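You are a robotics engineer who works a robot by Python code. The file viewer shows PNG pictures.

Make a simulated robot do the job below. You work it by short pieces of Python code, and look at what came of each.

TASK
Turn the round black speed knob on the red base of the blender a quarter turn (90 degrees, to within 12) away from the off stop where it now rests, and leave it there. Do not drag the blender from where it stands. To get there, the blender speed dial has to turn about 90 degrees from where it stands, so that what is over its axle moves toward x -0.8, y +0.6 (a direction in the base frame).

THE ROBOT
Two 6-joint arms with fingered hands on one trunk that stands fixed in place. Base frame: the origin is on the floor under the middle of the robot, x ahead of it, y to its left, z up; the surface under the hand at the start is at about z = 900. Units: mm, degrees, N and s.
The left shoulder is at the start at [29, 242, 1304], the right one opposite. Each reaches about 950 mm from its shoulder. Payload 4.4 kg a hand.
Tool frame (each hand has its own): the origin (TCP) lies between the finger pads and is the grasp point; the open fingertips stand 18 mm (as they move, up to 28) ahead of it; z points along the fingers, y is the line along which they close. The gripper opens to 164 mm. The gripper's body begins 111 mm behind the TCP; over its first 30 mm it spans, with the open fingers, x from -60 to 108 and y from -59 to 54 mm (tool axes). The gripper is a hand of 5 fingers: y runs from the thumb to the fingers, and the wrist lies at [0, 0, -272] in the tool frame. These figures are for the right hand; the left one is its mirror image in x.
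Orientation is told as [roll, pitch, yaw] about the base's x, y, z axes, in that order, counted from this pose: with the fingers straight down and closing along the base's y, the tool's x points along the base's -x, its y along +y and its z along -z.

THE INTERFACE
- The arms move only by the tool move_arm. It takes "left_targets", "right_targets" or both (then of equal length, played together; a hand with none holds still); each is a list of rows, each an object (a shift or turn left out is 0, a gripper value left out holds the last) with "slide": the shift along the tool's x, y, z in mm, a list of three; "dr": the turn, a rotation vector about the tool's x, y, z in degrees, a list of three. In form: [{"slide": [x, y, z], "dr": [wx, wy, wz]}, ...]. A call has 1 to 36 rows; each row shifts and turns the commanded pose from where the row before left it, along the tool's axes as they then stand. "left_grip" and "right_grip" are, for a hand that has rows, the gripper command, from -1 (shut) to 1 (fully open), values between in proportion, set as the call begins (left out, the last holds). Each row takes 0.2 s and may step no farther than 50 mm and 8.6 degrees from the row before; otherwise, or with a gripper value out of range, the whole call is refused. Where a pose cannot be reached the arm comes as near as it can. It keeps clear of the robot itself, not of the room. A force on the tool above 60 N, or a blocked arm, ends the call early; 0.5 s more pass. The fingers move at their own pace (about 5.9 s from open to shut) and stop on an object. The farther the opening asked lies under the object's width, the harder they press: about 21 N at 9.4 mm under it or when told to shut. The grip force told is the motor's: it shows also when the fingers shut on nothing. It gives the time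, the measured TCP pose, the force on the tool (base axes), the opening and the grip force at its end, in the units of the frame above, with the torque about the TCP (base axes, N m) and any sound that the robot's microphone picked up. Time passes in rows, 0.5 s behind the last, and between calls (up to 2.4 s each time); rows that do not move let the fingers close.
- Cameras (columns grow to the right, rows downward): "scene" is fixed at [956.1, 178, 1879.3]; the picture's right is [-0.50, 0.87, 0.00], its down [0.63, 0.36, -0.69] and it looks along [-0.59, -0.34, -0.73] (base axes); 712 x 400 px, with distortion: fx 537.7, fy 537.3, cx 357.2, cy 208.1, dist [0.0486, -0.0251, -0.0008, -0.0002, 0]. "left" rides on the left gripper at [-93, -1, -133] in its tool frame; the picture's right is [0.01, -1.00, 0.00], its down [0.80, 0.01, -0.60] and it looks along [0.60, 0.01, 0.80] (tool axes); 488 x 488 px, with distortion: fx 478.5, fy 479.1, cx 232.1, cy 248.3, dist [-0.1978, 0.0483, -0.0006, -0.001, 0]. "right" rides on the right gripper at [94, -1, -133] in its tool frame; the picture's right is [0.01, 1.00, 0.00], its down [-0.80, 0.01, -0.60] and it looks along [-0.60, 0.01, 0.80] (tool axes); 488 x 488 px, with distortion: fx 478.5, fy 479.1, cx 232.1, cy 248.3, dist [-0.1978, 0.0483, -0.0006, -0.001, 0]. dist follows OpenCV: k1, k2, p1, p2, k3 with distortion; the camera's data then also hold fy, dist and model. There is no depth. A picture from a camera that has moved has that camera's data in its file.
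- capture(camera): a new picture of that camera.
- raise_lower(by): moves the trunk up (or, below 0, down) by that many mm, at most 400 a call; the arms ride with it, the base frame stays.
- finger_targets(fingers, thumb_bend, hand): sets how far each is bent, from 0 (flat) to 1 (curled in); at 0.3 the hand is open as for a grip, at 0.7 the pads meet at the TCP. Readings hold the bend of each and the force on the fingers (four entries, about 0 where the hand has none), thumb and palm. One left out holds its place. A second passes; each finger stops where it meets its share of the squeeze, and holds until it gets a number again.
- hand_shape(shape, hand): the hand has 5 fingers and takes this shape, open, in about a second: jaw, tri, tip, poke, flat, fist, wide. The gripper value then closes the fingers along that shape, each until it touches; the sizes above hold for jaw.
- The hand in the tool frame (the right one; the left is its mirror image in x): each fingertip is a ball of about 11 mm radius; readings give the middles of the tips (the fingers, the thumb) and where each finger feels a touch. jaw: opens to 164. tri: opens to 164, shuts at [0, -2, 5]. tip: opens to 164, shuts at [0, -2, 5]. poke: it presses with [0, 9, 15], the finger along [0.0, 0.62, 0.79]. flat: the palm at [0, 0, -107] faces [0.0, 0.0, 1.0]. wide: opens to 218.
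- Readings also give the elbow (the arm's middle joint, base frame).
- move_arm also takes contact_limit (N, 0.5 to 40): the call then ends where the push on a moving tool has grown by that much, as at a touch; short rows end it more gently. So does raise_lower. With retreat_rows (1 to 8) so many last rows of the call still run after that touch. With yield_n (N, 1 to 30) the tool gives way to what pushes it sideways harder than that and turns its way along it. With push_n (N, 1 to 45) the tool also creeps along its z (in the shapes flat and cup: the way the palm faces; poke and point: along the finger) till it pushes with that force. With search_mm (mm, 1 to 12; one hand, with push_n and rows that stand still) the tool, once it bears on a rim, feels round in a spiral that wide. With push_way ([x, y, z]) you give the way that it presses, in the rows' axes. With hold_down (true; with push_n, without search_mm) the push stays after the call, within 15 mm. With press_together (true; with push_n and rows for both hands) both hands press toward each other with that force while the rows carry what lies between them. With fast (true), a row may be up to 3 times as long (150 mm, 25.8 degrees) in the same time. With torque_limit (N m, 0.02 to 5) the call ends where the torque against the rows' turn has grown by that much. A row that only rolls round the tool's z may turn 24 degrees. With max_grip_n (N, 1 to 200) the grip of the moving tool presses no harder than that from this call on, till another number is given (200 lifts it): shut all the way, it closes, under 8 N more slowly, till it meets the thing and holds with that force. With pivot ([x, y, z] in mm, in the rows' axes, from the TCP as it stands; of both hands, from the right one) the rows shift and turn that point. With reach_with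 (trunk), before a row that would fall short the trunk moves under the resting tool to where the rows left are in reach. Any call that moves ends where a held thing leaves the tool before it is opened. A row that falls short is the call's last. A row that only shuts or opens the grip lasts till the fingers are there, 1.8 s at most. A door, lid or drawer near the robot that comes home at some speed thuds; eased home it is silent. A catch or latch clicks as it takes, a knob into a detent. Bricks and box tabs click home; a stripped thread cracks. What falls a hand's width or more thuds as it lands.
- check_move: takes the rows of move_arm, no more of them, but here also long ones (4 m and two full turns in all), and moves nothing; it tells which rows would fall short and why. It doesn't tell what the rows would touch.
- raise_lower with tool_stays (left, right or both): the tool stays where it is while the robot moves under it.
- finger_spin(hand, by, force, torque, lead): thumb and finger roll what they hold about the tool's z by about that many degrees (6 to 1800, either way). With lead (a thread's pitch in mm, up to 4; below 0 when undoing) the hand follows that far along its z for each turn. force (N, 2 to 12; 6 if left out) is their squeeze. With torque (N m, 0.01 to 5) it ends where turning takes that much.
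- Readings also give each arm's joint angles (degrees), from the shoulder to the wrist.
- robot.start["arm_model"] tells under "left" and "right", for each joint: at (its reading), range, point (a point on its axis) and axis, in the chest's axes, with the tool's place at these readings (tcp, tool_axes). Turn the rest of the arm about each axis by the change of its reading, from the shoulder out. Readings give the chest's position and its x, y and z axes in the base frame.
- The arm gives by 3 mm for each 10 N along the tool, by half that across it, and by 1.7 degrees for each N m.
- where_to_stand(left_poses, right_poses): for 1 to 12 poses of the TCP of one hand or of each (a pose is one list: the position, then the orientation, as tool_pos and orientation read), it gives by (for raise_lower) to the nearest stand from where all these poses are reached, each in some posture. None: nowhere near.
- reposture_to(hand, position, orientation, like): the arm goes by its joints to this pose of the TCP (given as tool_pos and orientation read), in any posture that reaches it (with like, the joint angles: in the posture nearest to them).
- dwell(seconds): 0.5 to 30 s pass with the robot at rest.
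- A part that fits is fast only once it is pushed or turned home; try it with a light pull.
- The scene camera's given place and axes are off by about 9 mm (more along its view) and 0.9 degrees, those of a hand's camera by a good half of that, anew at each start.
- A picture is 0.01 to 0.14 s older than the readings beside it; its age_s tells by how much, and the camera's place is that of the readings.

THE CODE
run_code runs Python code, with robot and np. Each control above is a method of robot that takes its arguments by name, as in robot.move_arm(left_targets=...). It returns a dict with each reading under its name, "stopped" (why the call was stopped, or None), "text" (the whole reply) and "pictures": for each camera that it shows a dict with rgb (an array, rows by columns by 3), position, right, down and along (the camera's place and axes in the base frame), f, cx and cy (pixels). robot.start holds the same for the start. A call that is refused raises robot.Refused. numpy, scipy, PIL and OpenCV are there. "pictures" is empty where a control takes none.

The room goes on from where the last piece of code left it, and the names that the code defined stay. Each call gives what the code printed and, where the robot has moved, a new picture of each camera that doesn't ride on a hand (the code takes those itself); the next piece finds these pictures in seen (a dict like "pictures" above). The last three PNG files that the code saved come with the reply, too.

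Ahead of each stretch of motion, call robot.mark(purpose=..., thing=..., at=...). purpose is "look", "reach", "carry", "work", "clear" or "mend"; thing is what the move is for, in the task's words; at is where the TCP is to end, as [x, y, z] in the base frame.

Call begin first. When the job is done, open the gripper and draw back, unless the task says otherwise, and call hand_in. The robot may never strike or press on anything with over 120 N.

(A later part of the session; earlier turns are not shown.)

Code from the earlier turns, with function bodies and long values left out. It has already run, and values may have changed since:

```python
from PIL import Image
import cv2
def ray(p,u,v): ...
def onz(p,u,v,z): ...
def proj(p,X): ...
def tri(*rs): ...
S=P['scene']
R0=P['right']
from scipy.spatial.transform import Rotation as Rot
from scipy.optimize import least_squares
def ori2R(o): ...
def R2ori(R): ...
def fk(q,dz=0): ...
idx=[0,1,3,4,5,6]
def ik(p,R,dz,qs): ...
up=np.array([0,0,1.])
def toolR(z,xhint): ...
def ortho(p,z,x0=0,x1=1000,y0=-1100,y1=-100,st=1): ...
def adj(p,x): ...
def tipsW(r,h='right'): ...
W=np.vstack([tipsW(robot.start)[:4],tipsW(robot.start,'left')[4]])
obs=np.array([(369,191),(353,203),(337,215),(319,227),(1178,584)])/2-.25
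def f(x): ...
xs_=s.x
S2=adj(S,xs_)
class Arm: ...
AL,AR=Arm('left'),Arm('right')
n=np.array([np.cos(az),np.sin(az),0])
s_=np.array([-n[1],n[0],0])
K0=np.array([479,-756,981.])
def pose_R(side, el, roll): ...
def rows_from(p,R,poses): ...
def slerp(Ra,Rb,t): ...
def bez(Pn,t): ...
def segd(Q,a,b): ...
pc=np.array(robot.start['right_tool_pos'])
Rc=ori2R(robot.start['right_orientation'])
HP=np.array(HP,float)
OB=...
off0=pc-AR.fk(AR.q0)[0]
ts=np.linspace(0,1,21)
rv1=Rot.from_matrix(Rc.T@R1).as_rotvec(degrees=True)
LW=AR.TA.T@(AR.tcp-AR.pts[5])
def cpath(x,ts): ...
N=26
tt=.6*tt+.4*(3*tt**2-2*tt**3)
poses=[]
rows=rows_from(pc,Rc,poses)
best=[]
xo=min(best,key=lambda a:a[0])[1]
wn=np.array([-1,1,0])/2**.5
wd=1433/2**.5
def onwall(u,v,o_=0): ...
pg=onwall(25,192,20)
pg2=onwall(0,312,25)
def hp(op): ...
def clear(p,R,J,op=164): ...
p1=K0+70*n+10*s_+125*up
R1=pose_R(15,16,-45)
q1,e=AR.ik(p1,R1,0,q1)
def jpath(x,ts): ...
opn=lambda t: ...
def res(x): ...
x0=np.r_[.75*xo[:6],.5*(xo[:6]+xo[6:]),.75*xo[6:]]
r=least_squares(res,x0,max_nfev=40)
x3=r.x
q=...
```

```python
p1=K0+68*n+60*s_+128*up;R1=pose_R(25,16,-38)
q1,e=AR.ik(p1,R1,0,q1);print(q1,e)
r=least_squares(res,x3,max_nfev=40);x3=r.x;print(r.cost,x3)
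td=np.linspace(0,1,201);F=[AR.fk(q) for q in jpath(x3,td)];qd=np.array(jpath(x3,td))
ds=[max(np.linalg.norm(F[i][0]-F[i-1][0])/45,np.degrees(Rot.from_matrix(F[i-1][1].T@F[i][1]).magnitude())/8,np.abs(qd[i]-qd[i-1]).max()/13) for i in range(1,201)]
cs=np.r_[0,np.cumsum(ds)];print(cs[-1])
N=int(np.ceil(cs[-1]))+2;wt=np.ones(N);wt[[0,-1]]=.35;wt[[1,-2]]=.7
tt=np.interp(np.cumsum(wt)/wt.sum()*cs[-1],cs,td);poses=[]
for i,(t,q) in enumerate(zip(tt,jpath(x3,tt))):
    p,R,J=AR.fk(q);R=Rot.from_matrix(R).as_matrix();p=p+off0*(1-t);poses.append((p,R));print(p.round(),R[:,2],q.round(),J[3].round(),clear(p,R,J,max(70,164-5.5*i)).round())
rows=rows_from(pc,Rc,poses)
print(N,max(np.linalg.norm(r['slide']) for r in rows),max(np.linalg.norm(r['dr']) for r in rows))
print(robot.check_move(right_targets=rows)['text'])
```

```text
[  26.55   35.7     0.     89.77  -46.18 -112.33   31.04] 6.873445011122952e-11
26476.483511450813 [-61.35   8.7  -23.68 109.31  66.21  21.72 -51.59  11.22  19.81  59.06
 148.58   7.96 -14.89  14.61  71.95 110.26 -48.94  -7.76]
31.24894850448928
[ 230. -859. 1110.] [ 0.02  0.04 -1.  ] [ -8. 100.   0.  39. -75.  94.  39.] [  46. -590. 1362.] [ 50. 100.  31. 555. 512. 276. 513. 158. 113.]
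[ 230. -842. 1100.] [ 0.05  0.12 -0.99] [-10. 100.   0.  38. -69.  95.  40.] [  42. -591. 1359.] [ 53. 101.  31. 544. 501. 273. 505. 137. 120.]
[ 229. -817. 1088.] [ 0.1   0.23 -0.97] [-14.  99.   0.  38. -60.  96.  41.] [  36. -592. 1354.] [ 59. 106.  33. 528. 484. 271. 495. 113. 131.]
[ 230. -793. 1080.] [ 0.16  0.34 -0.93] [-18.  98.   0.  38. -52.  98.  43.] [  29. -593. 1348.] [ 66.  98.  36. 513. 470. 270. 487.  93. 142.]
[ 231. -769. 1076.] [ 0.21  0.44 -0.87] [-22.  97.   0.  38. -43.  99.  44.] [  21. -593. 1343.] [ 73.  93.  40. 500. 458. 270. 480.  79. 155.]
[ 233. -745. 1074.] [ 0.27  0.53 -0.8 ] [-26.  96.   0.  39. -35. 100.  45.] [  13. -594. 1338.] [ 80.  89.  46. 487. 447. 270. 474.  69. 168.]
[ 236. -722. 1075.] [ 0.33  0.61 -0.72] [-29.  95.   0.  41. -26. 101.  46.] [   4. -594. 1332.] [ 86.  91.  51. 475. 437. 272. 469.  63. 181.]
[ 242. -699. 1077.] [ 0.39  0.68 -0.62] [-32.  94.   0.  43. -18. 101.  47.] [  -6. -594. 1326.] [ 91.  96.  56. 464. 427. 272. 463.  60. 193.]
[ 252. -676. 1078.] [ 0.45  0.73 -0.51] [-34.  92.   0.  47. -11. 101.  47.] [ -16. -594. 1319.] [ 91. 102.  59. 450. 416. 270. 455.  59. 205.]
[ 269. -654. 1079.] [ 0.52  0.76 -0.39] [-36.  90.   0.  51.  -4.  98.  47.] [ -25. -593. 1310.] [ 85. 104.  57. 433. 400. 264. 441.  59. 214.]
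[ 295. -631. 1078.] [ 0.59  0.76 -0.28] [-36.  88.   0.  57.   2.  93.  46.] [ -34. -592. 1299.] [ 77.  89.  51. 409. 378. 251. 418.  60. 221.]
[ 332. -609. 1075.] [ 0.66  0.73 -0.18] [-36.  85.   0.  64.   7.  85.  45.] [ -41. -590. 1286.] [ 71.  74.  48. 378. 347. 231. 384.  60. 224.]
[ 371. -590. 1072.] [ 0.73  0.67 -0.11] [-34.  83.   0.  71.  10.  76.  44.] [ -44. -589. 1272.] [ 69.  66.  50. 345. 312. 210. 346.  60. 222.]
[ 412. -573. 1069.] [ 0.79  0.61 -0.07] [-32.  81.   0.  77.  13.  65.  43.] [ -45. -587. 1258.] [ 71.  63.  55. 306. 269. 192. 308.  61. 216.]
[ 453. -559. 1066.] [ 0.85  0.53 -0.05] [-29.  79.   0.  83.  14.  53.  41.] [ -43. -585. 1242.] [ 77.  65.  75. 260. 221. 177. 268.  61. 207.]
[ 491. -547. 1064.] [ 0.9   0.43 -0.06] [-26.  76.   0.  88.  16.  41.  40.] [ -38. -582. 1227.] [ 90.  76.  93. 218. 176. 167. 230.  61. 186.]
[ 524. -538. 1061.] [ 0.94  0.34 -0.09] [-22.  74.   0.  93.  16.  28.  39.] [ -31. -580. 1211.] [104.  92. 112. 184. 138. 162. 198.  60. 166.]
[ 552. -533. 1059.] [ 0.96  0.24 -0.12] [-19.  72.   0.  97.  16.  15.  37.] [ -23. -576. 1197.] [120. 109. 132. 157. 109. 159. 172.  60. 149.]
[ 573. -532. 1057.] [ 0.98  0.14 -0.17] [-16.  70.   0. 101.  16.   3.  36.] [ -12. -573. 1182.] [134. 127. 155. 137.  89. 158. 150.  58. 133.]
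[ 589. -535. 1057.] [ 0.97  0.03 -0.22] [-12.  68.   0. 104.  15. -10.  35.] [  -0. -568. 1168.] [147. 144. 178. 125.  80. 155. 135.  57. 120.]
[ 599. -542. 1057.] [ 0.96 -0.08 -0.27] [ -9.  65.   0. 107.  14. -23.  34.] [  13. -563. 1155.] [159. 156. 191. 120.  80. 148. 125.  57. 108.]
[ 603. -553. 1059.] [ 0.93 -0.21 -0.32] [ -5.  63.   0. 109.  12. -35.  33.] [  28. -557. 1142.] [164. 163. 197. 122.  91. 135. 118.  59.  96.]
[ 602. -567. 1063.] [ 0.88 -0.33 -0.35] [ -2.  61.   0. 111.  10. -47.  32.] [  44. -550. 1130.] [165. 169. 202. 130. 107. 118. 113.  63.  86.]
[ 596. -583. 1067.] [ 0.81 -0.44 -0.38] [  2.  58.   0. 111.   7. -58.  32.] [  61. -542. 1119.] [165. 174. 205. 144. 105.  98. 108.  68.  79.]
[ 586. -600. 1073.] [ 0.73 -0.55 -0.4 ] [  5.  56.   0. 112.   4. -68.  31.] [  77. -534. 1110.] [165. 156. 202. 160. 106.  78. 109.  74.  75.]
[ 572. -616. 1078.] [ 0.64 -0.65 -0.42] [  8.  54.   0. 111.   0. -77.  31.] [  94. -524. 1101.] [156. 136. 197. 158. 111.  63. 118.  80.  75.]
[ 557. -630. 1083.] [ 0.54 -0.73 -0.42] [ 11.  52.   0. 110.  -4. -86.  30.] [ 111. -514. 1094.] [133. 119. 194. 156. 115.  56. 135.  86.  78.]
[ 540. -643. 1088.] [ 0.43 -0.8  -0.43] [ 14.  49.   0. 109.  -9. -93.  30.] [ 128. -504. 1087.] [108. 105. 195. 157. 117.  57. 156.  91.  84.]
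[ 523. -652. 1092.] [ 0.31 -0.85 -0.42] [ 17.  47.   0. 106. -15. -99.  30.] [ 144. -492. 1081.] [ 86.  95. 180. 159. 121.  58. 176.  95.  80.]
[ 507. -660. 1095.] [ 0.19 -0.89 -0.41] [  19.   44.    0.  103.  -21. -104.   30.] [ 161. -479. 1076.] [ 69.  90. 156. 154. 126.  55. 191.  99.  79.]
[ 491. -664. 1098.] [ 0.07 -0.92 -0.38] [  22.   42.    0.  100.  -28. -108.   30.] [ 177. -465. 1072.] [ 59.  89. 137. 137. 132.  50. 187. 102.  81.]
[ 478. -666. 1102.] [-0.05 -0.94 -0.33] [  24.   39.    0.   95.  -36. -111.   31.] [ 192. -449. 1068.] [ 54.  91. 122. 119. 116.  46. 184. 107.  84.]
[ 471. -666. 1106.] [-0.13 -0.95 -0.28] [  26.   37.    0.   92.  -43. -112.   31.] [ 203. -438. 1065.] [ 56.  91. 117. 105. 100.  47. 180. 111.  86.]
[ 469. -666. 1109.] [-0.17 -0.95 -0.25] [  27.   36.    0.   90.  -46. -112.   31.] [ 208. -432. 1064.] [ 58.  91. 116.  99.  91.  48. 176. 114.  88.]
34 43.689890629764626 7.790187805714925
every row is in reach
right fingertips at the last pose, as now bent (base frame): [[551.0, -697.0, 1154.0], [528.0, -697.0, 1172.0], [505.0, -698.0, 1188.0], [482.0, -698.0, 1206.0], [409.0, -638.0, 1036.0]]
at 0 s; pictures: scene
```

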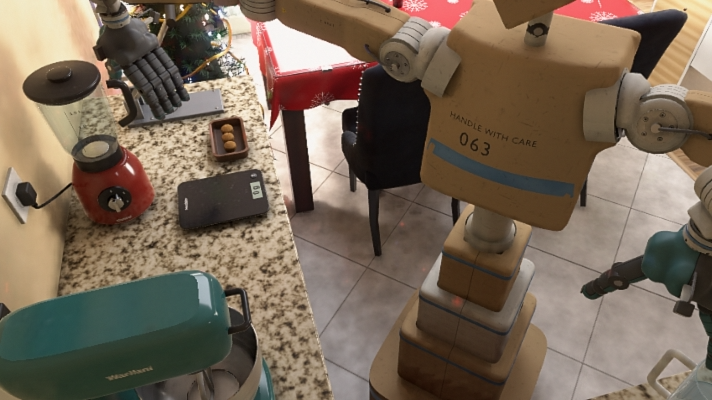

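```python
def elb(J):
    A=np.vstack([np.linspace(J[1],J[3],8),np.linspace(J[3],J[5],8)])
    return np.hypot(np.maximum(0,(693-(A[:,0]-A[:,1]))/2**.5),A[:,2]-900).min()-50
out=[]
for dn in [55,70]:
 for dsd in [30,45,60]:
  for du in [115,135]:
   for side in [14,18,22]:
    for el in [12,20,28]:
        p=K0+dn*n+dsd*s_+du*up;R=pose_R(side,el,-38);q,e=AR.ik(p,R,0,q1);J=AR.fk(q)[2]
        c=np.min([np.r_[clear(p-d*up,R,J-d*up,70),elb(J-d*up)] for d in (0,55,110)],0);c[7]+=15
        if e<.1 and abs(q[5])<112.5: out.append((round(c.min()),dn,dsd,du,side,el,q.round().tolist(),c.round().tolist()))
for o in sorted(out)[::-1][:10]: print(o)
```

```text
(25, 55, 45, 135, 18, 12, [32.0, 36.0, 0.0, 78.0, -50.0, -112.0, 35.0], [46.0, 48.0, 110.0, 88.0, 47.0, 32.0, 151.0, 27.0, 68.0, 25.0])
(24, 70, 45, 135, 18, 12, [33.0, 34.0, 0.0, 77.0, -52.0, -112.0, 35.0], [60.0, 61.0, 124.0, 73.0, 32.0, 33.0, 143.0, 27.0, 71.0, 24.0])
(20, 70, 30, 135, 22, 12, [32.0, 34.0, 0.0, 78.0, -51.0, -109.0, 34.0], [56.0, 53.0, 131.0, 79.0, 39.0, 20.0, 140.0, 27.0, 57.0, 23.0])
(19, 70, 30, 135, 22, 20, [34.0, 37.0, 0.0, 80.0, -41.0, -112.0, 33.0], [47.0, 56.0, 127.0, 88.0, 49.0, 19.0, 141.0, 26.0, 57.0, 35.0])
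(19, 55, 45, 135, 22, 12, [29.0, 36.0, 0.0, 83.0, -49.0, -110.0, 33.0], [45.0, 46.0, 111.0, 97.0, 57.0, 32.0, 161.0, 27.0, 70.0, 19.0])
(19, 55, 30, 135, 14, 12, [37.0, 35.0, 0.0, 68.0, -51.0, -112.0, 38.0], [42.0, 44.0, 116.0, 76.0, 37.0, 19.0, 130.0, 27.0, 53.0, 41.0])
(18, 70, 45, 135, 22, 12, [30.0, 34.0, 0.0, 82.0, -51.0, -110.0, 33.0], [60.0, 59.0, 125.0, 82.0, 43.0, 34.0, 154.0, 27.0, 72.0, 18.0])
(18, 70, 30, 135, 18, 12, [35.0, 34.0, 0.0, 73.0, -52.0, -110.0, 36.0], [56.0, 55.0, 130.0, 70.0, 29.0, 18.0, 130.0, 27.0, 56.0, 31.0])
(18, 70, 30, 135, 14, 12, [39.0, 34.0, 0.0, 67.0, -53.0, -112.0, 38.0], [56.0, 58.0, 129.0, 61.0, 22.0, 18.0, 121.0, 27.0, 56.0, 42.0])
(18, 55, 30, 135, 22, 12, [31.0, 36.0, 0.0, 79.0, -49.0, -108.0, 34.0], [41.0, 39.0, 118.0, 94.0, 53.0, 18.0, 148.0, 27.0, 55.0, 24.0])
at 0 s; pictures: none, as the robot has not moved
```

```python
p1=K0+65*n+5*s_+30*up;R1=pose_R(15,15,-35)
q1,e=AR.ik(p1,R1,0,q1);print(q1,e)
for dz in [-55,-110]:
    q,e=AR.ik(p1,R1,dz,q1);J=AR.fk(q,dz)[2];print(dz,q,e,J[3],elb(J),clear(p1,R1,J,70).round())
cend=clear(p1,R1,AR.fk(q1)[2],70)
def res(x):
    qs=jpath(x,ts);F=[AR.fk(q) for q in qs];o=[x*.4]
    for i in range(1,len(ts)):
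        p,R,J=F[i];c=clear(p+off0*(1-ts[i]),R,J,opn(ts[i]))
        need=np.minimum(min(28+i*7,55),cend+(20-i)*6)
        o+= [(p-F[i-1][0])*.9,Rot.from_matrix(F[i-1][1].T@R).as_rotvec(degrees=True)*2,np.maximum(0,need-c)*3,np.maximum(0,np.abs(qs[i][[1,5]])-[100-2*i,111])*5,[max(0,1030-J[3][2])*2]]
    return np.concatenate(o)
r=least_squares(res,x3,max_nfev=40);x3=r.x
F=[AR.fk(q) for q in jpath(x3,td)];qd=np.array(jpath(x3,td))
ds=[max(np.linalg.norm(F[i][0]-F[i-1][0])/45,np.degrees(Rot.from_matrix(F[i-1][1].T@F[i][1]).magnitude())/8,np.abs(qd[i]-qd[i-1]).max()/13) for i in range(1,201)]
cs=np.r_[0,np.cumsum(ds)]
N=int(np.ceil(cs[-1]))+2;wt=np.ones(N);wt[[0,-1]]=.35;wt[[1,-2]]=.7
tt=np.interp(np.cumsum(wt)/wt.sum()*cs[-1],cs,td);poses=[]
for i,(t,q) in enumerate(zip(tt,jpath(x3,tt))):
    p,R,J=AR.fk(q);R=Rot.from_matrix(R).as_matrix();p=p+off0*(1-t);poses.append((p,R));print(p.round(),R[:,2],q.round(),J[3].round(),clear(p,R,J,max(70,164-5.5*i)).round())
rows=rows_from(pc,Rc,poses)
print(N,max(np.linalg.norm(r['slide']) for r in rows),max(np.linalg.norm(r['dr']) for r in rows))
print(robot.check_move(right_targets=rows)['text'])
```

```text
[  40.29   30.56    0.     48.18  -48.25 -101.31   56.5 ] 1.5991520701187891e-12
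-55 [  40.45   33.12    0.     56.38  -48.   -105.7    49.02] 1.9014250282061345e-13 [ 279.26 -402.72 1051.73] 101.93155514750737 [ 44.  47. 148.  86.  31.  48. 127.  15.  30.]
-110 [  42.13   35.71    0.     61.8   -48.03 -109.09   42.32] 1.0837303238548351e-12 [ 283.58 -414.01 1011.88] 61.88340403040377 [ 44.  47. 148.  86.  31.  48. 127.  15.  30.]
[ 230. -859. 1110.] [ 0.02  0.04 -1.  ] [ -8. 100.   0.  39. -75.  94.  38.] [  46. -590. 1361.] [ 50. 100.  32. 555. 512. 276. 513. 157. 113.]
[ 231. -842. 1098.] [ 0.06  0.12 -0.99] [-10.  99.   0.  38. -69.  95.  38.] [  42. -591. 1357.] [ 54. 101.  32. 544. 501. 274. 506. 135. 120.]
[ 231. -818. 1086.] [ 0.12  0.24 -0.96] [-14.  99.   0.  37. -60.  96.  38.] [  35. -592. 1351.] [ 61. 103.  35. 528. 484. 273. 497. 110. 131.]
[ 231. -793. 1078.] [ 0.18  0.35 -0.92] [-18.  98.   0.  37. -51.  97.  38.] [  28. -593. 1345.] [ 68.  90.  40. 514. 471. 273. 490.  90. 142.]
[ 233. -768. 1074.] [ 0.24  0.45 -0.86] [-22.  97.   0.  38. -42.  99.  38.] [  20. -594. 1340.] [ 75.  81.  46. 500. 459. 274. 484.  76. 155.]
[ 235. -744. 1073.] [ 0.3   0.54 -0.78] [-26.  96.   0.  39. -33. 100.  38.] [  11. -594. 1334.] [ 81.  77.  53. 488. 448. 276. 479.  67. 167.]
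[ 239. -720. 1074.] [ 0.36  0.62 -0.69] [-29.  94.   0.  41. -25. 101.  39.] [   2. -594. 1328.] [ 85.  78.  59. 475. 438. 278. 475.  62. 179.]
[ 246. -697. 1076.] [ 0.42  0.69 -0.59] [-32.  93.   0.  43. -17. 101.  39.] [  -8. -594. 1321.] [ 85.  83.  62. 463. 428. 279. 469.  60. 191.]
[ 258. -673. 1078.] [ 0.48  0.73 -0.48] [-34.  91.   0.  47.  -9. 100.  40.] [ -18. -594. 1314.] [ 82.  91.  60. 448. 415. 276. 458.  59. 202.]
[ 277. -650. 1078.] [ 0.54  0.76 -0.36] [-35.  89.   0.  52.  -3.  97.  40.] [ -28. -593. 1305.] [ 76.  98.  54. 428. 397. 267. 440.  59. 210.]
[ 304. -628. 1076.] [ 0.61  0.75 -0.25] [-36.  87.   0.  58.   3.  91.  41.] [ -36. -591. 1293.] [ 70.  84.  49. 404. 373. 251. 414.  59. 217.]
[ 340. -606. 1074.] [ 0.68  0.72 -0.15] [-35.  84.   0.  65.   7.  83.  42.] [ -42. -590. 1279.] [ 67.  71.  48. 373. 341. 229. 379.  59. 221.]
[ 380. -587. 1071.] [ 0.75  0.66 -0.08] [-33.  82.   0.  72.  11.  74.  43.] [ -46. -587. 1263.] [ 69.  64.  51. 341. 305. 206. 340.  60. 220.]
[ 420. -571. 1068.] [ 0.81  0.58 -0.04] [-31.  79.   0.  78.  13.  63.  44.] [ -47. -585. 1246.] [ 76.  62.  59. 297. 260. 185. 300.  61. 216.]
[ 461. -557. 1066.] [ 0.87  0.5  -0.02] [-28.  76.   0.  84.  15.  51.  45.] [ -44. -582. 1228.] [ 85.  67.  80. 251. 212. 169. 259.  61. 198.]
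[ 500. -544. 1063.] [ 0.92  0.4  -0.02] [-24.  73.   0.  89.  17.  39.  46.] [ -39. -578. 1209.] [101.  81. 104. 210. 168. 158. 222.  61. 175.]
[ 534. -535. 1061.] [ 0.95  0.31 -0.05] [-21.  71.   0.  94.  17.  26.  46.] [ -30. -574. 1191.] [119. 100. 123. 175. 133. 152. 190.  61. 155.]
[ 562. -529. 1059.] [ 0.97  0.21 -0.09] [-17.  68.   0.  98.  17.  13.  47.] [ -19. -568. 1173.] [137. 121. 145. 147. 106. 150. 162.  62. 136.]
[ 585. -526. 1056.] [ 0.98  0.11 -0.14] [-13.  65.   0. 101.  17.   1.  48.] [  -6. -562. 1156.] [155. 141. 168. 125.  89. 149. 142.  59. 119.]
[ 603. -527. 1054.] [ 0.98  0.01 -0.2 ] [ -9.  63.   0. 104.  17. -12.  48.] [  10. -556. 1140.] [171. 161. 191. 111.  81. 147. 126.  56. 104.]
[ 616. -532. 1053.] [ 0.96 -0.09 -0.26] [ -5.  60.   0. 106.  16. -25.  49.] [  28. -548. 1125.] [184. 176. 209. 104.  83. 141. 112.  53.  91.]
[ 623. -541. 1051.] [ 0.92 -0.2  -0.32] [ -1.  57.   0. 107.  14. -37.  49.] [  48. -538. 1112.] [194. 186. 224. 104.  93. 132.  99.  51.  80.]
[ 626. -553. 1049.] [ 0.87 -0.31 -0.38] [  3.  55.   0. 107.  12. -49.  50.] [  70. -529. 1101.] [198. 192. 236. 112.  81. 118.  86.  49.  72.]
[ 623. -566. 1048.] [ 0.8  -0.4  -0.44] [  7.  52.   0. 107.  10. -59.  50.] [  91. -518. 1092.] [196. 196. 244. 115.  73. 100.  77.  48.  67.]
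[ 618. -580. 1046.] [ 0.72 -0.49 -0.48] [ 11.  50.   0. 106.   7. -69.  51.] [ 112. -507. 1085.] [193. 195. 249. 112.  71.  82.  76.  46.  64.]
[ 609. -594. 1043.] [ 0.63 -0.57 -0.53] [ 15.  47.   0. 104.   4. -77.  52.] [ 133. -496. 1081.] [177. 174. 247. 111.  72.  66.  85.  44.  65.]
[ 599. -607. 1040.] [ 0.52 -0.64 -0.56] [ 18.  45.   0. 101.   0. -85.  52.] [ 154. -484. 1078.] [157. 153. 243. 108.  72.  54. 101.  41.  62.]
[ 588. -619. 1036.] [ 0.41 -0.7  -0.59] [ 21.  43.   0.  98.  -4. -91.  53.] [ 174. -472. 1077.] [135. 134. 237. 109.  72.  49. 120.  37.  54.]
[ 575. -630. 1032.] [ 0.29 -0.74 -0.6 ] [ 25.  41.   0.  93.  -8. -97.  53.] [ 193. -460. 1078.] [115. 115. 223. 112.  75.  52. 129.  33.  48.]
[ 562. -640. 1027.] [ 0.16 -0.78 -0.61] [  28.   39.    0.   88.  -14. -101.   54.] [ 211. -447. 1079.] [ 97.  99. 207. 111.  82.  55. 120.  29.  45.]
[ 550. -650. 1023.] [ 0.03 -0.81 -0.59] [  31.   37.    0.   82.  -20. -104.   54.] [ 229. -435. 1082.] [ 81.  86. 189.  96.  87.  55. 116.  24.  43.]
[ 537. -661. 1018.] [-0.09 -0.83 -0.54] [  34.   35.    0.   74.  -26. -106.   55.] [ 245. -422. 1086.] [ 68.  76. 173.  82.  67.  55. 111.  19.  42.]
[ 526. -673. 1015.] [-0.2  -0.86 -0.47] [  36.   33.    0.   66.  -33. -106.   55.] [ 259. -410. 1090.] [ 57.  69. 160.  74.  49.  53. 109.  16.  40.]
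[ 517. -686. 1013.] [-0.29 -0.88 -0.37] [  38.   32.    0.   57.  -41. -104.   56.] [ 271. -399. 1095.] [ 49.  64. 151.  75.  36.  50. 117.  14.  36.]
[ 513. -695. 1012.] [-0.32 -0.9  -0.29] [  40.   31.    0.   51.  -46. -102.   56.] [ 278. -392. 1097.] [ 45.  52. 148.  81.  31.  49. 125.  15.  33.]
[ 512. -700. 1011.] [-0.33 -0.91 -0.25] [  40.   31.    0.   48.  -48. -101.   57.] [ 281. -389. 1099.] [ 44.  47. 148.  86.  31.  48. 127.  15.  30.]
36 43.71493213619203 7.791895703827864
every row is in reach
right fingertips at the last pose, as now bent (base frame): [[585.0, -746.0, 1061.0], [561.0, -742.0, 1078.0], [538.0, -738.0, 1093.0], [514.0, -734.0, 1109.0], [462.0, -664.0, 936.0]]
at 0 s; pictures: scene
```

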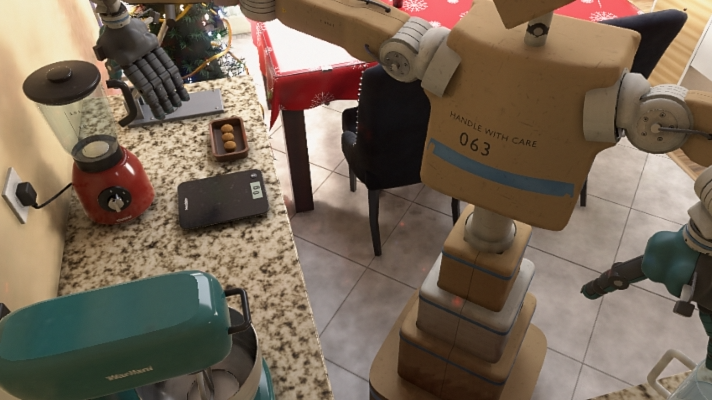

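```python
CR=Rc.T@np.stack([R0['right'],R0['down'],R0['along']],1);CP=Rc.T@(R0['position']-pc);print(CR,CP)
def campose(p,R):
    c=dict(R0);M=R@CR;c.update(position=p+R@CP,right=M[:,0],down=M[:,1],along=M[:,2]);return c
for i in range(22,36):
    p,R=poses[i];print(i+1,proj(campose(p,R),K0),R.T@(K0-p))
```

```text
[[ 0.01 -0.8  -0.6 ]
 [ 1.    0.01  0.01]
 [ 0.   -0.6   0.8 ]] [  95.33   -1.07 -131.14]
23 [[103.59 578.51]] [-243.68  -80.8   -39.34]
24 [[118.67 532.93]] [-236.3   -73.69  -10.11]
25 [[135.38 487.51]] [-223.53  -64.12   18.14]
26 [[153.37 443.06]] [-206.18  -52.59   43.88]
27 [[172.06 399.97]] [-185.08  -39.85   66.07]
28 [[190.69 358.37]] [-161.02  -26.87   83.99]
29 [[208.22 318.17]] [-134.76  -14.76   97.17]
30 [[223.2  279.35]] [-107.13   -4.81  105.23]
31 [[233.61 242.29]] [-79.18   1.56 107.85]
32 [[236.88 208.35]] [-52.58   3.09 104.83]
33 [[230.88 180.46]] [-29.68  -0.61  96.52]
34 [[215.95 162.33]] [-12.76  -8.18  84.27]
35 [[202.06 156.81]] [ -5.02 -14.42  74.52]
36 [[194.64 156.33]] [ -2.38 -17.52  69.55]
at 0 s; pictures: none, as the robot has not moved
```

```python
def show(r):
    print({k:r[k] for k in ['stopped','clock','right_tool_pos','right_orientation','right_wrist_force','right_moment','right_gripper_width','right_grip_force','right_finger forces','right_fingertips','right_joint angles','right_elbow','chest position','left_tool_pos']})
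    for l in r['text'].split('\n'):
        if 'sound' in l or 'touch' in l or 'click' in l: print(l)
def go(ps,**kw):
    global pc,Rc
    r=robot.move_arm(right_targets=rows_from(pc,Rc,ps),**kw);pc,Rc=ps[-1];show(r)
    print('err',np.array(r['right_tool_pos'])-pc,Rot.from_matrix(Rc.T@ori2R(r['right_orientation'])).as_rotvec(degrees=True));return r
V=[]
def snap(name='r.png'):
    r=robot.capture(camera='right');p=r['pictures']['right'];V.append((p,r))
    Image.fromarray(p['rgb']).resize((976,976),Image.LANCZOS).save(name);return p
robot.mark(purpose='reach',thing='blender speed knob',at=p1.tolist())
r=go(poses[:29],right_grip=-0.25)
p=snap()
```

```text
{'stopped': None, 'clock': 7.2, 'right_tool_pos': [570.7, -627.5, 1032.9], 'right_orientation': [52.4, -8.3, -152.6], 'right_wrist_force': [-0.2, 0.6, -0.1], 'right_moment': [-0.01, -0.01, 0.03], 'right_gripper_width': 61.4, 'right_grip_force': 0.1, 'right_finger forces': [0.0, 0.0, 0.0, 0.1, 0.0, 0.1], 'right_fingertips': [[42.9, 41.0, 6.8], [14.0, 41.1, 6.0], [-14.1, 40.6, 6.2], [-43.0, 40.3, 5.4], [0.2, -45.1, 3.5]], 'right_joint angles': [23.8, 41.5, 0.0, 95.6, -8.1, -98.4, 53.3], 'right_elbow': [186.1, -462.1, 1076.0], 'chest position': [7.4, -0.6, 1302.0], 'left_tool_pos': [290.5, 336.8, 1116.3]}
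err [-4.4   2.12  0.78] [-0.07 -0.09 -0.06]
at 7 s; pictures: scene, r.png
```

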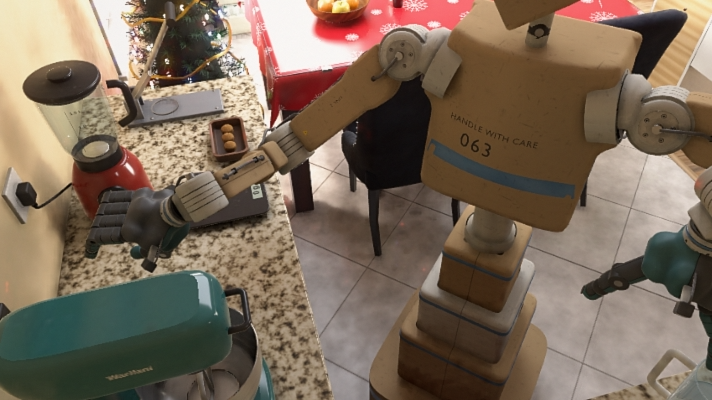

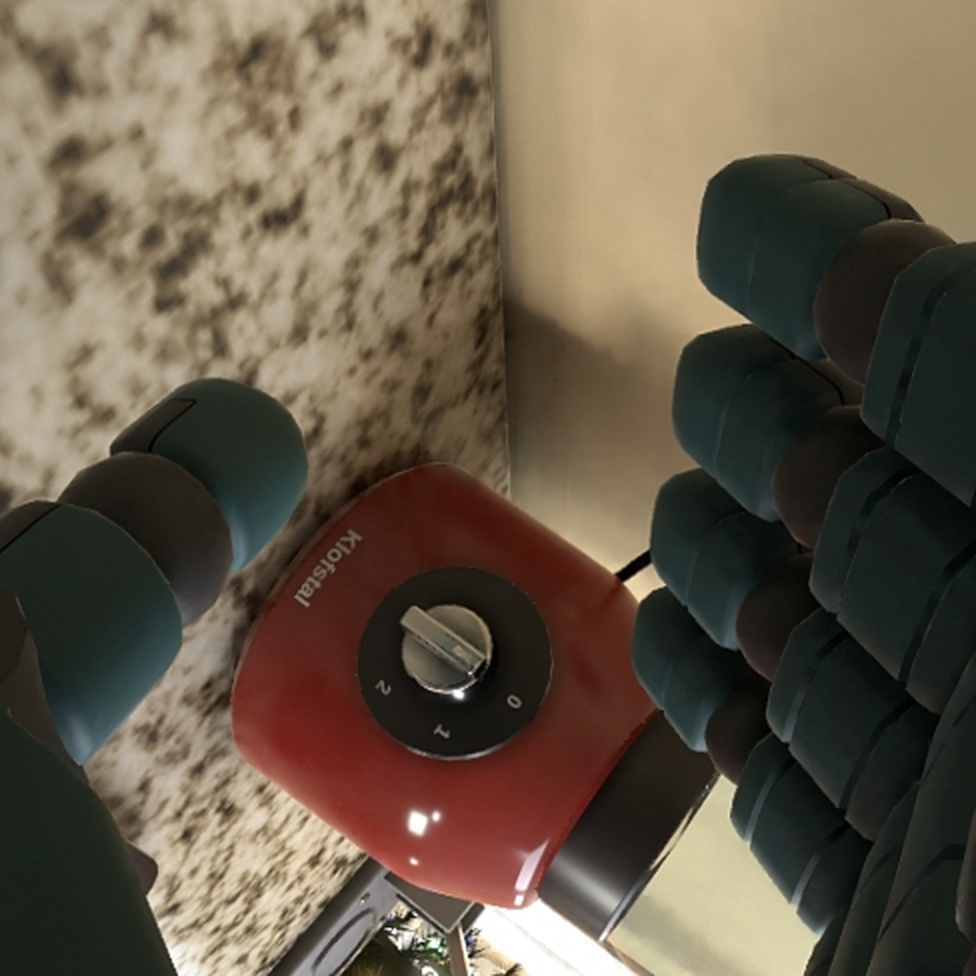

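```python
A=V[0][0]
def crop(p,c,h=60,k=8,name='c.png'):
    x0,y0=int(c[0]-h),int(c[1]-h);Image.fromarray(p['rgb']).crop((x0,y0,x0+2*h,y0+2*h)).resize((2*h*k,2*h*k),Image.BICUBIC).save(name);print('origin',x0,y0,k)
crop(A,(227,330))
for nm,a,b in [('0',(515,702),(420,265)),('1',(443,731),(678,298)),('2',(384,688),(752,467)),('disc',(455,662),(497,428))]:
    print(nm,tri(ray(A,a[0]/2-.25,a[1]/2-.25),ray(S2,90+b[0]/20-.5,178+b[1]/20-.5)))
print('bar top',tri(ray(A,474/2,666/2),ray(R0,320+492/12-.5,330+770/12-.5)),A['position'])
```

```text
origin 167 270 8
0 (array([ 469.79, -764.09, 1021.33]), [np.float64(0.7089943599935583), np.float64(0.7089943599935098)])
1 (array([ 452.25, -749.31, 1008.  ]), [np.float64(0.22196236856793192), np.float64(0.2219623685680128)])
2 (array([ 454.19, -745.96,  983.67]), [np.float64(0.13784184257571208), np.float64(0.13784184257565554)])
disc (array([ 470.54, -762.06,  996.81]), [np.float64(0.9661040020888155), np.float64(0.9661040020889495)])
bar top (array([ 474.11, -755.28, 1004.45]), [np.float64(1.9168266609215565), np.float64(1.9168266609214042)]) [ 614.6 -486.  1098. ]
at 7 s; pictures: c.png
```

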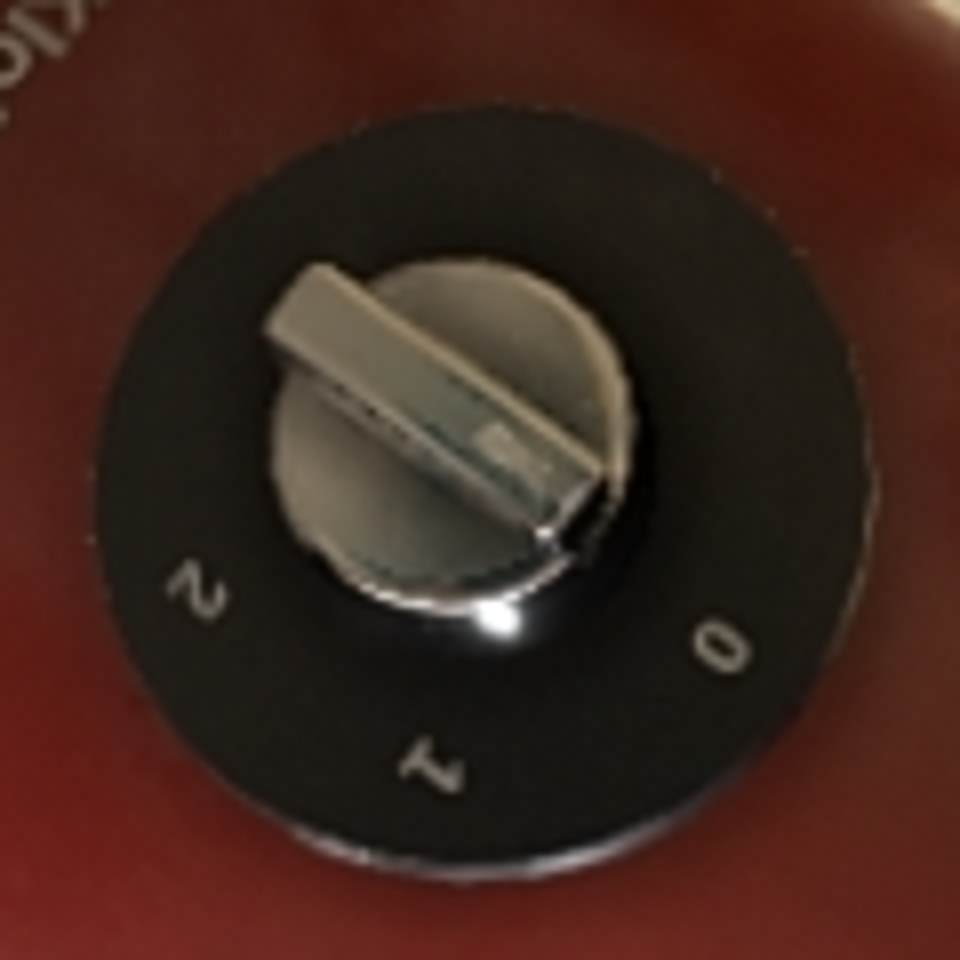

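```python
r=go(poses[29:])
B=snap()
crop(B,(200,165),80,6)
```

```text
{'stopped': None, 'clock': 9.7, 'right_tool_pos': [507.8, -697.5, 1013.0], 'right_orientation': [72.4, -33.5, 170.0], 'right_wrist_force': [-0.1, 0.1, 0.5], 'right_moment': [-0.03, 0.01, 0.01], 'right_gripper_width': 61.4, 'right_grip_force': 0.1, 'right_finger forces': [0.0, 0.1, 0.0, 0.1, 0.0, 0.0], 'right_fingertips': [[42.9, 41.0, 6.8], [14.0, 41.1, 6.0], [-14.1, 40.6, 6.2], [-43.0, 40.3, 5.4], [0.2, -45.1, 3.5]], 'right_joint angles': [37.8, 30.9, 0.0, 53.7, -48.0, -103.4, 54.8], 'right_elbow': [268.6, -396.3, 1090.3], 'chest position': [9.2, -0.5, 1302.1], 'left_tool_pos': [290.7, 336.6, 1116.2]}
err [-4.39  2.39  2.  ] [0.04 0.11 0.21]
origin 120 85 6
at 10 s; pictures: scene, r.png, c.png
```

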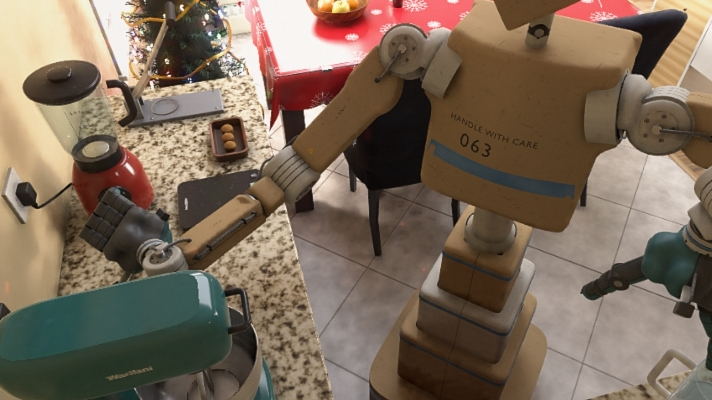

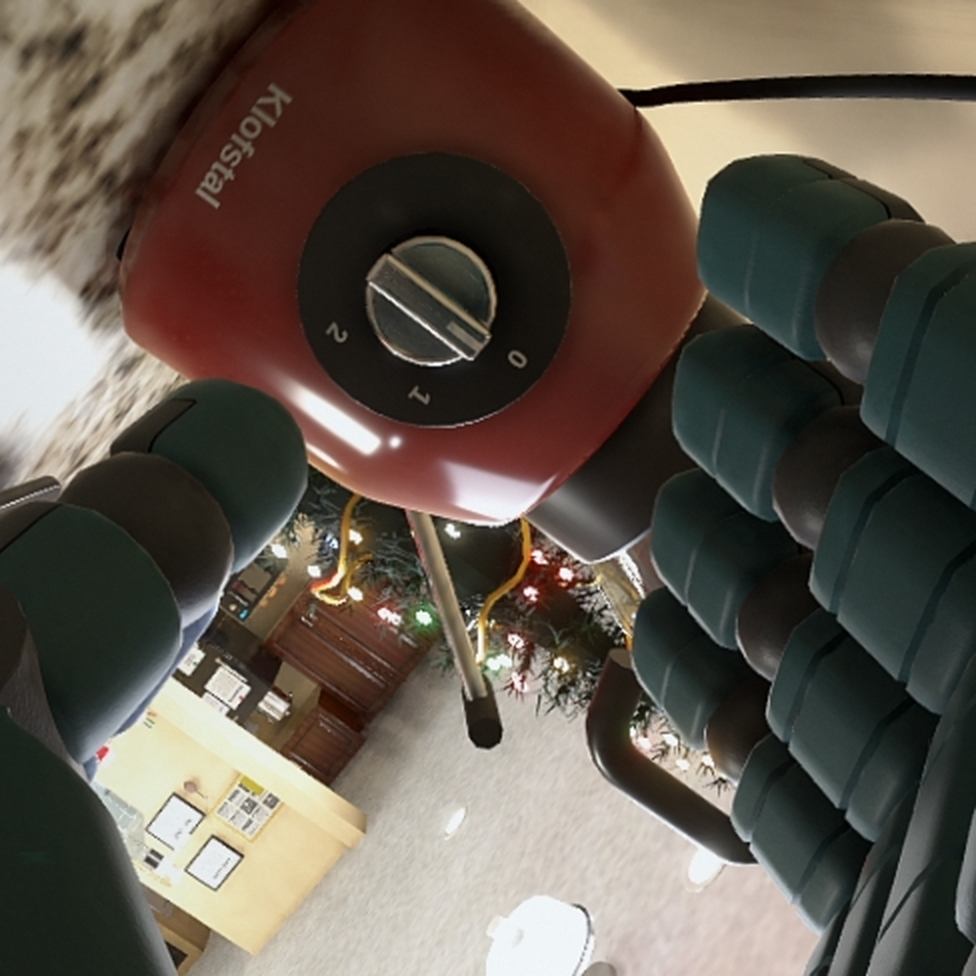

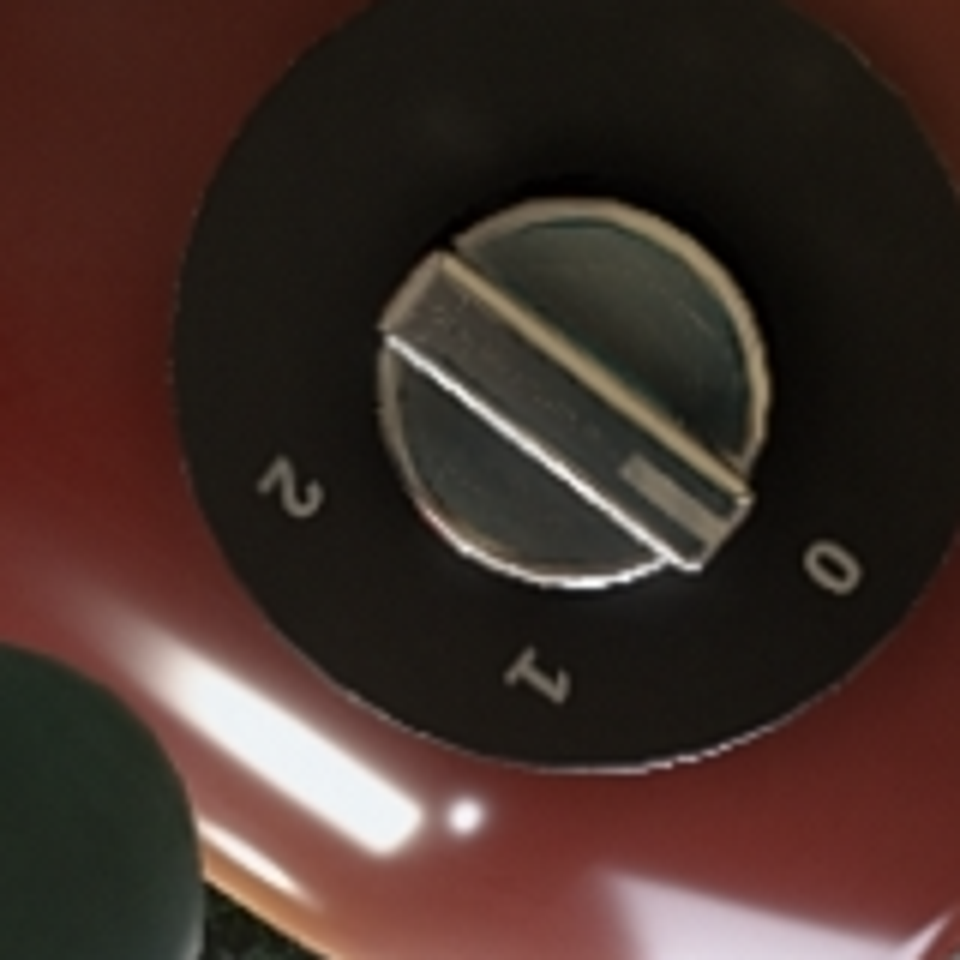

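```python
ca=lambda u,v:(167+u/8-.5,270+v/8-.5)
cb=lambda u,v:(120+u/6-.5,85+v/6-.5)
h2=lambda u,v:(u/2-.5,v/2-.5)
M={'0':(ca(721,648),cb(833,568)),'1':(ca(432,768),cb(540,678)),'2':(ca(198,592),cb(291,487)),
'b1':(ca(322,260),cb(440,250)),'b2':(ca(263,328),cb(378,329)),'t1':(ca(605,470),cb(755,495)),'t2':(ca(545,541),cb(695,573)),
'cap':(ca(451,434),cb(575,393)),'disc':(ca(484,489),h2(434.5,289)),'K':(h2(351,540),h2(277,99)),'l':(h2(302,603),h2(207,201))}
for k,(a,b) in M.items():
    X,e=tri(ray(A,*a),ray(B,*b));print(k,X,round(e[0],2),np.array([n,s_,up])@(X-K0))
im=cv2.resize(B['rgb'],None,fx=2,fy=2,interpolation=cv2.INTER_CUBIC);im=(255*(im/255)**.6).astype(np.uint8)
for X in tipsW(V[1][1]):
    u,v=proj(B,X)[0];cv2.circle(im,(int(2*u+1),int(2*v+1)),int(2*478*11/np.linalg.norm(X-B['position'])),(0,255,0),1)
Image.fromarray(im).save('r.png')
```

```text
0 [ 458.08 -785.23 1015.12] 0.32 [-35.94   0.37  34.12]
1 [ 439.06 -770.51 1000.53] 0.16 [-34.8   24.39  19.53]
2 [ 439.   -770.69  972.38] 0.02 [-34.98  24.34  -8.62]
b1 [ 477.25 -764.5   972.75] 0.08 [-7.96 -3.44 -8.25]
b2 [ 471.17 -759.4   972.61] 0.06 [-7.27  4.47 -8.39]
t1 [ 475.63 -766.08 1004.23] 0.26 [-10.19  -3.03  23.23]
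t2 [ 469.83 -760.57 1004.19] 0.37 [-9.    4.89 23.19]
cap [ 466.61 -772.69  987.65] 0.22 [-20.77   0.58   6.65]
disc [ 454.21 -791.42  985.83] 0.26 [-43.23  -0.01   4.83]
K [ 469.79 -795.48  922.06] 0.23 [-37.62 -15.1  -58.94]
l [ 444.42 -775.33  923.3 ] 0.41 [-35.67  17.24 -57.7 ]
Traceback (most recent call last):
  File "code20", line 11, in <module>
    for X in tipsW(V[1][1]):
             ~~~~~^^^^^^^^^
  File "code5", line 7, in tipsW
    return np.array(r[h+'_fingertips'])@ori2R(r[h+'_orientation']).T+np.array(r[h+'_tool_pos'])
                    ~^^^^^^^^^^^^^^^^^
KeyError: 'right_fingertips'
at 10 s; pictures: none, as the robot has not moved
```

```python
rB=r
im=cv2.resize(A['rgb'],None,fx=2,fy=2,interpolation=cv2.INTER_CUBIC);im=(255*(im/255)**.6).astype(np.uint8)
def sph(p,X,rad):
    d=X-p['position'];d/=np.linalg.norm(d);a=np.cross(d,[0,0,1]);a/=np.linalg.norm(a);b=np.cross(d,a);t=np.linspace(0,2*np.pi,50)
    return proj(p,X+rad*(np.outer(np.cos(t),a)+np.outer(np.sin(t),b)))
for X in tipsW(rB):
    cv2.polylines(im,[(sph(B,X,11)*2+1).astype(np.int32)],True,(0,255,0),1)
Image.fromarray(im).save('r.png')
g=(255*np.clip(A['rgb']/255*3,0,1)**.6).astype(np.uint8)
Image.fromarray(g).crop((167,270,287,390)).resize((960,960),Image.BICUBIC).save('c.png')
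# joint adjustment of both cameras' mounting
def adjh(p,x):
    Mx=np.stack([p['right'],p['down'],p['along']],1)
    return adj(p,np.r_[Mx@x[:3],Mx@x[3:6]])
sc20=lambda u,v:(90+u/20-.5,178+v/20-.5)
OBS={k:[('A',a),('B',b)] for k,(a,b) in M.items() if k!='disc'}
OBS['0'].append(('S',sc20(420,265)));OBS['1'].append(('S',sc20(678,298)));OBS['2'].append(('S',sc20(752,467)))
OBS['t2'].append(('R',(320+503/12-.5,330+757/12-.5)))
OBS['logo']=[('S',h2(373,408)),('R',h2(902,440))];OBS['jar']=[('S',(50+365/8-.5,120+232/8-.5)),('R',h2(528,867))]
def solve(x):
    C={'A':adjh(A,x[:6]),'B':adjh(B,x[:6]),'R':adjh(R0,x[:6]),'S':adj(S,x[6:])};o=[];X={}
    for k,ob in OBS.items():
        X[k]=tri(*[ray(C[c],*uv) for c,uv in ob])[0]
        for c,uv in ob: o.append((proj(C[c],X[k])[0]-uv)/(.5 if c=='S' else 1.))
    o+=[(proj(C['S'],W)-obs).ravel()/1.5,x[:3]/.35,x[3:6]/3,x[6:9]/.6,x[9:]/6]
    return np.concatenate(o),X
s=least_squares(lambda x:solve(x)[0],np.r_[np.zeros(6),xs_]);xa=s.x;print(xa,s.cost,np.sqrt(np.diag(np.linalg.inv(s.jac.T@s.jac))))
for k,X in solve(xa)[1].items(): print(k,X,np.array([n,s_,up])@(X-K0))
```

```text
[ 0.29 -0.15 -0.15 -5.29 -2.45  1.09 -0.79  0.36 -0.01 -2.54 -4.08  2.55] 6.559256268879359 [0.24 0.22 0.24 1.41 1.96 1.65 0.2  0.27 0.19 4.74 4.59 4.26]
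0 [ 459.94 -781.82 1008.02] [-32.09   0.8   27.02]
1 [ 441.04 -767.27  993.65] [-31.    24.63  12.65]
2 [ 441.51 -766.76  966.06] [-30.32  24.54 -14.94]
b1 [ 479.09 -760.72  966.52] [ -3.82  -2.78 -14.48]
b2 [ 472.97 -755.89  966.35] [ -3.37   5.01 -14.65]
t1 [ 476.94 -763.24  997.36] [-7.12 -2.47 16.36]
t2 [ 470.65 -758.85  997.28] [-7.12  5.2  16.28]
cap [ 468.25 -769.41  981.02] [-17.15   1.11   0.02]
K [ 472.68 -789.59  917.15] [-31.14 -14.09 -63.85]
l [ 447.05 -770.91  917.97] [-30.54  17.62 -63.03]
logo [ 346.06 -685.06  913.41] [-18.14 149.59 -67.59]
jar [ 413.34 -851.18 1072.25] [-115.63   -0.81   91.25]
at 10 s; pictures: r.png, c.png
```

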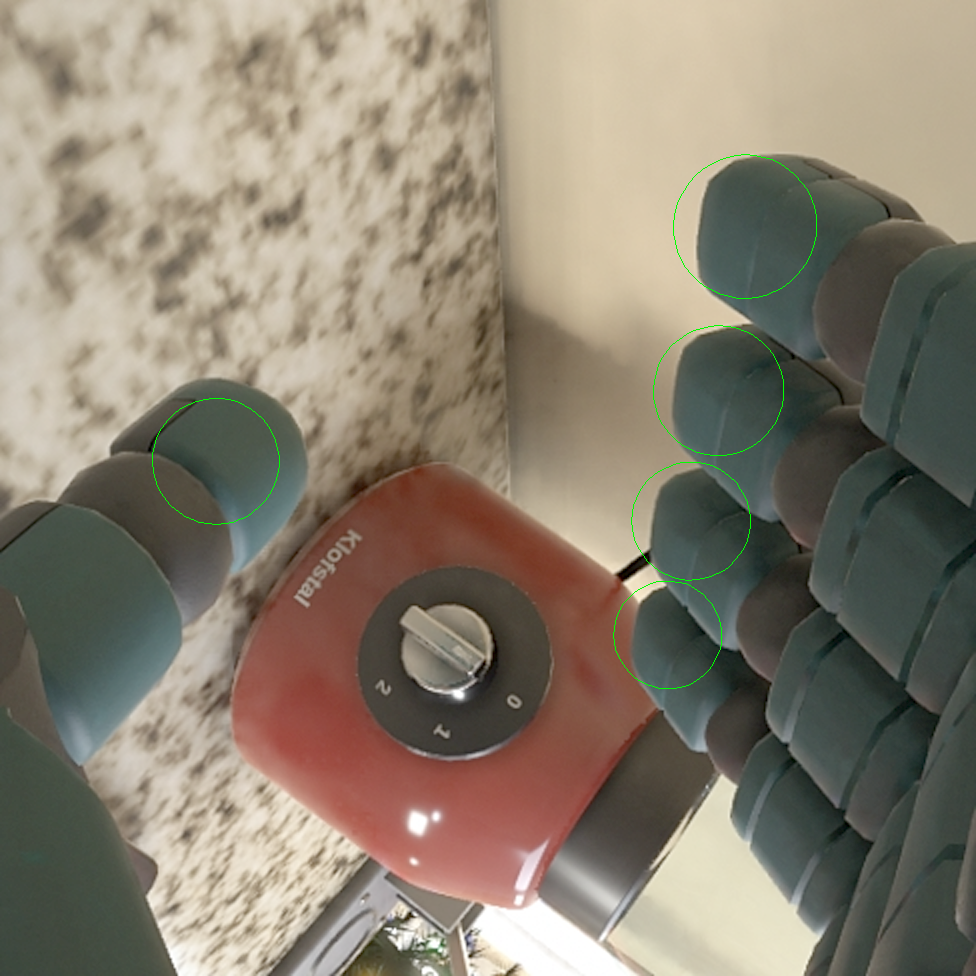

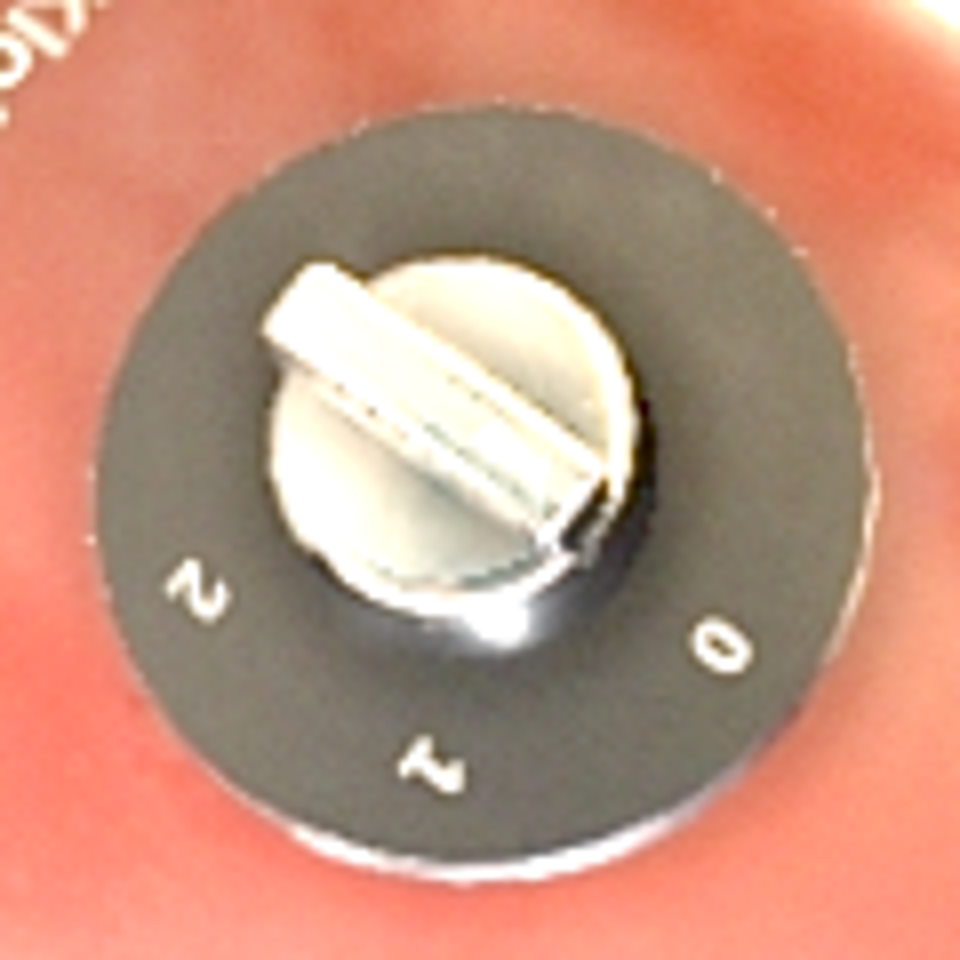

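```python
robot.mark(purpose='reach',thing='blender speed knob',at=[471,-765,981])
r=robot.raise_lower(by=-112,tool_stays='both');show(r);print(r['left_joint angles'],r['left_orientation'],r['left_wrist_force'],r['chest axes'])
rC=r;Cc=snap()
```

```text
{'stopped': None, 'clock': 13.4, 'right_tool_pos': [507.0, -697.6, 1013.7], 'right_orientation': [72.5, -33.5, 170.0], 'right_wrist_force': [-0.2, -0.3, 0.2], 'right_moment': [-0.02, -0.01, 0.01], 'right_gripper_width': 61.4, 'right_grip_force': 0.0, 'right_finger forces': [0.0, 0.1, 0.1, 0.0, 0.1, 0.1], 'right_fingertips': [[42.9, 41.0, 6.8], [14.0, 41.1, 6.0], [-14.1, 40.6, 6.2], [-43.0, 40.3, 5.4], [0.2, -45.1, 3.5]], 'right_joint angles': [39.2, 35.2, 0.0, 64.7, -47.3, -109.7, 44.5], 'right_elbow': [270.5, -418.6, 1026.5], 'chest position': [13.4, -0.7, 1226.2], 'left_tool_pos': [292.7, 335.4, 1118.5]}
[27.6, 109.4, 0.0, 136.0, -58.1, 93.2, -39.1] [0.1, 0.1, 0.0] [-0.7, -1.2, 1.1] [[0.9995, 0.0, -0.0304], [0.0, 1.0, 0.0002], [0.0304, -0.0002, 0.9995]]
at 13 s; pictures: scene, r.png
```

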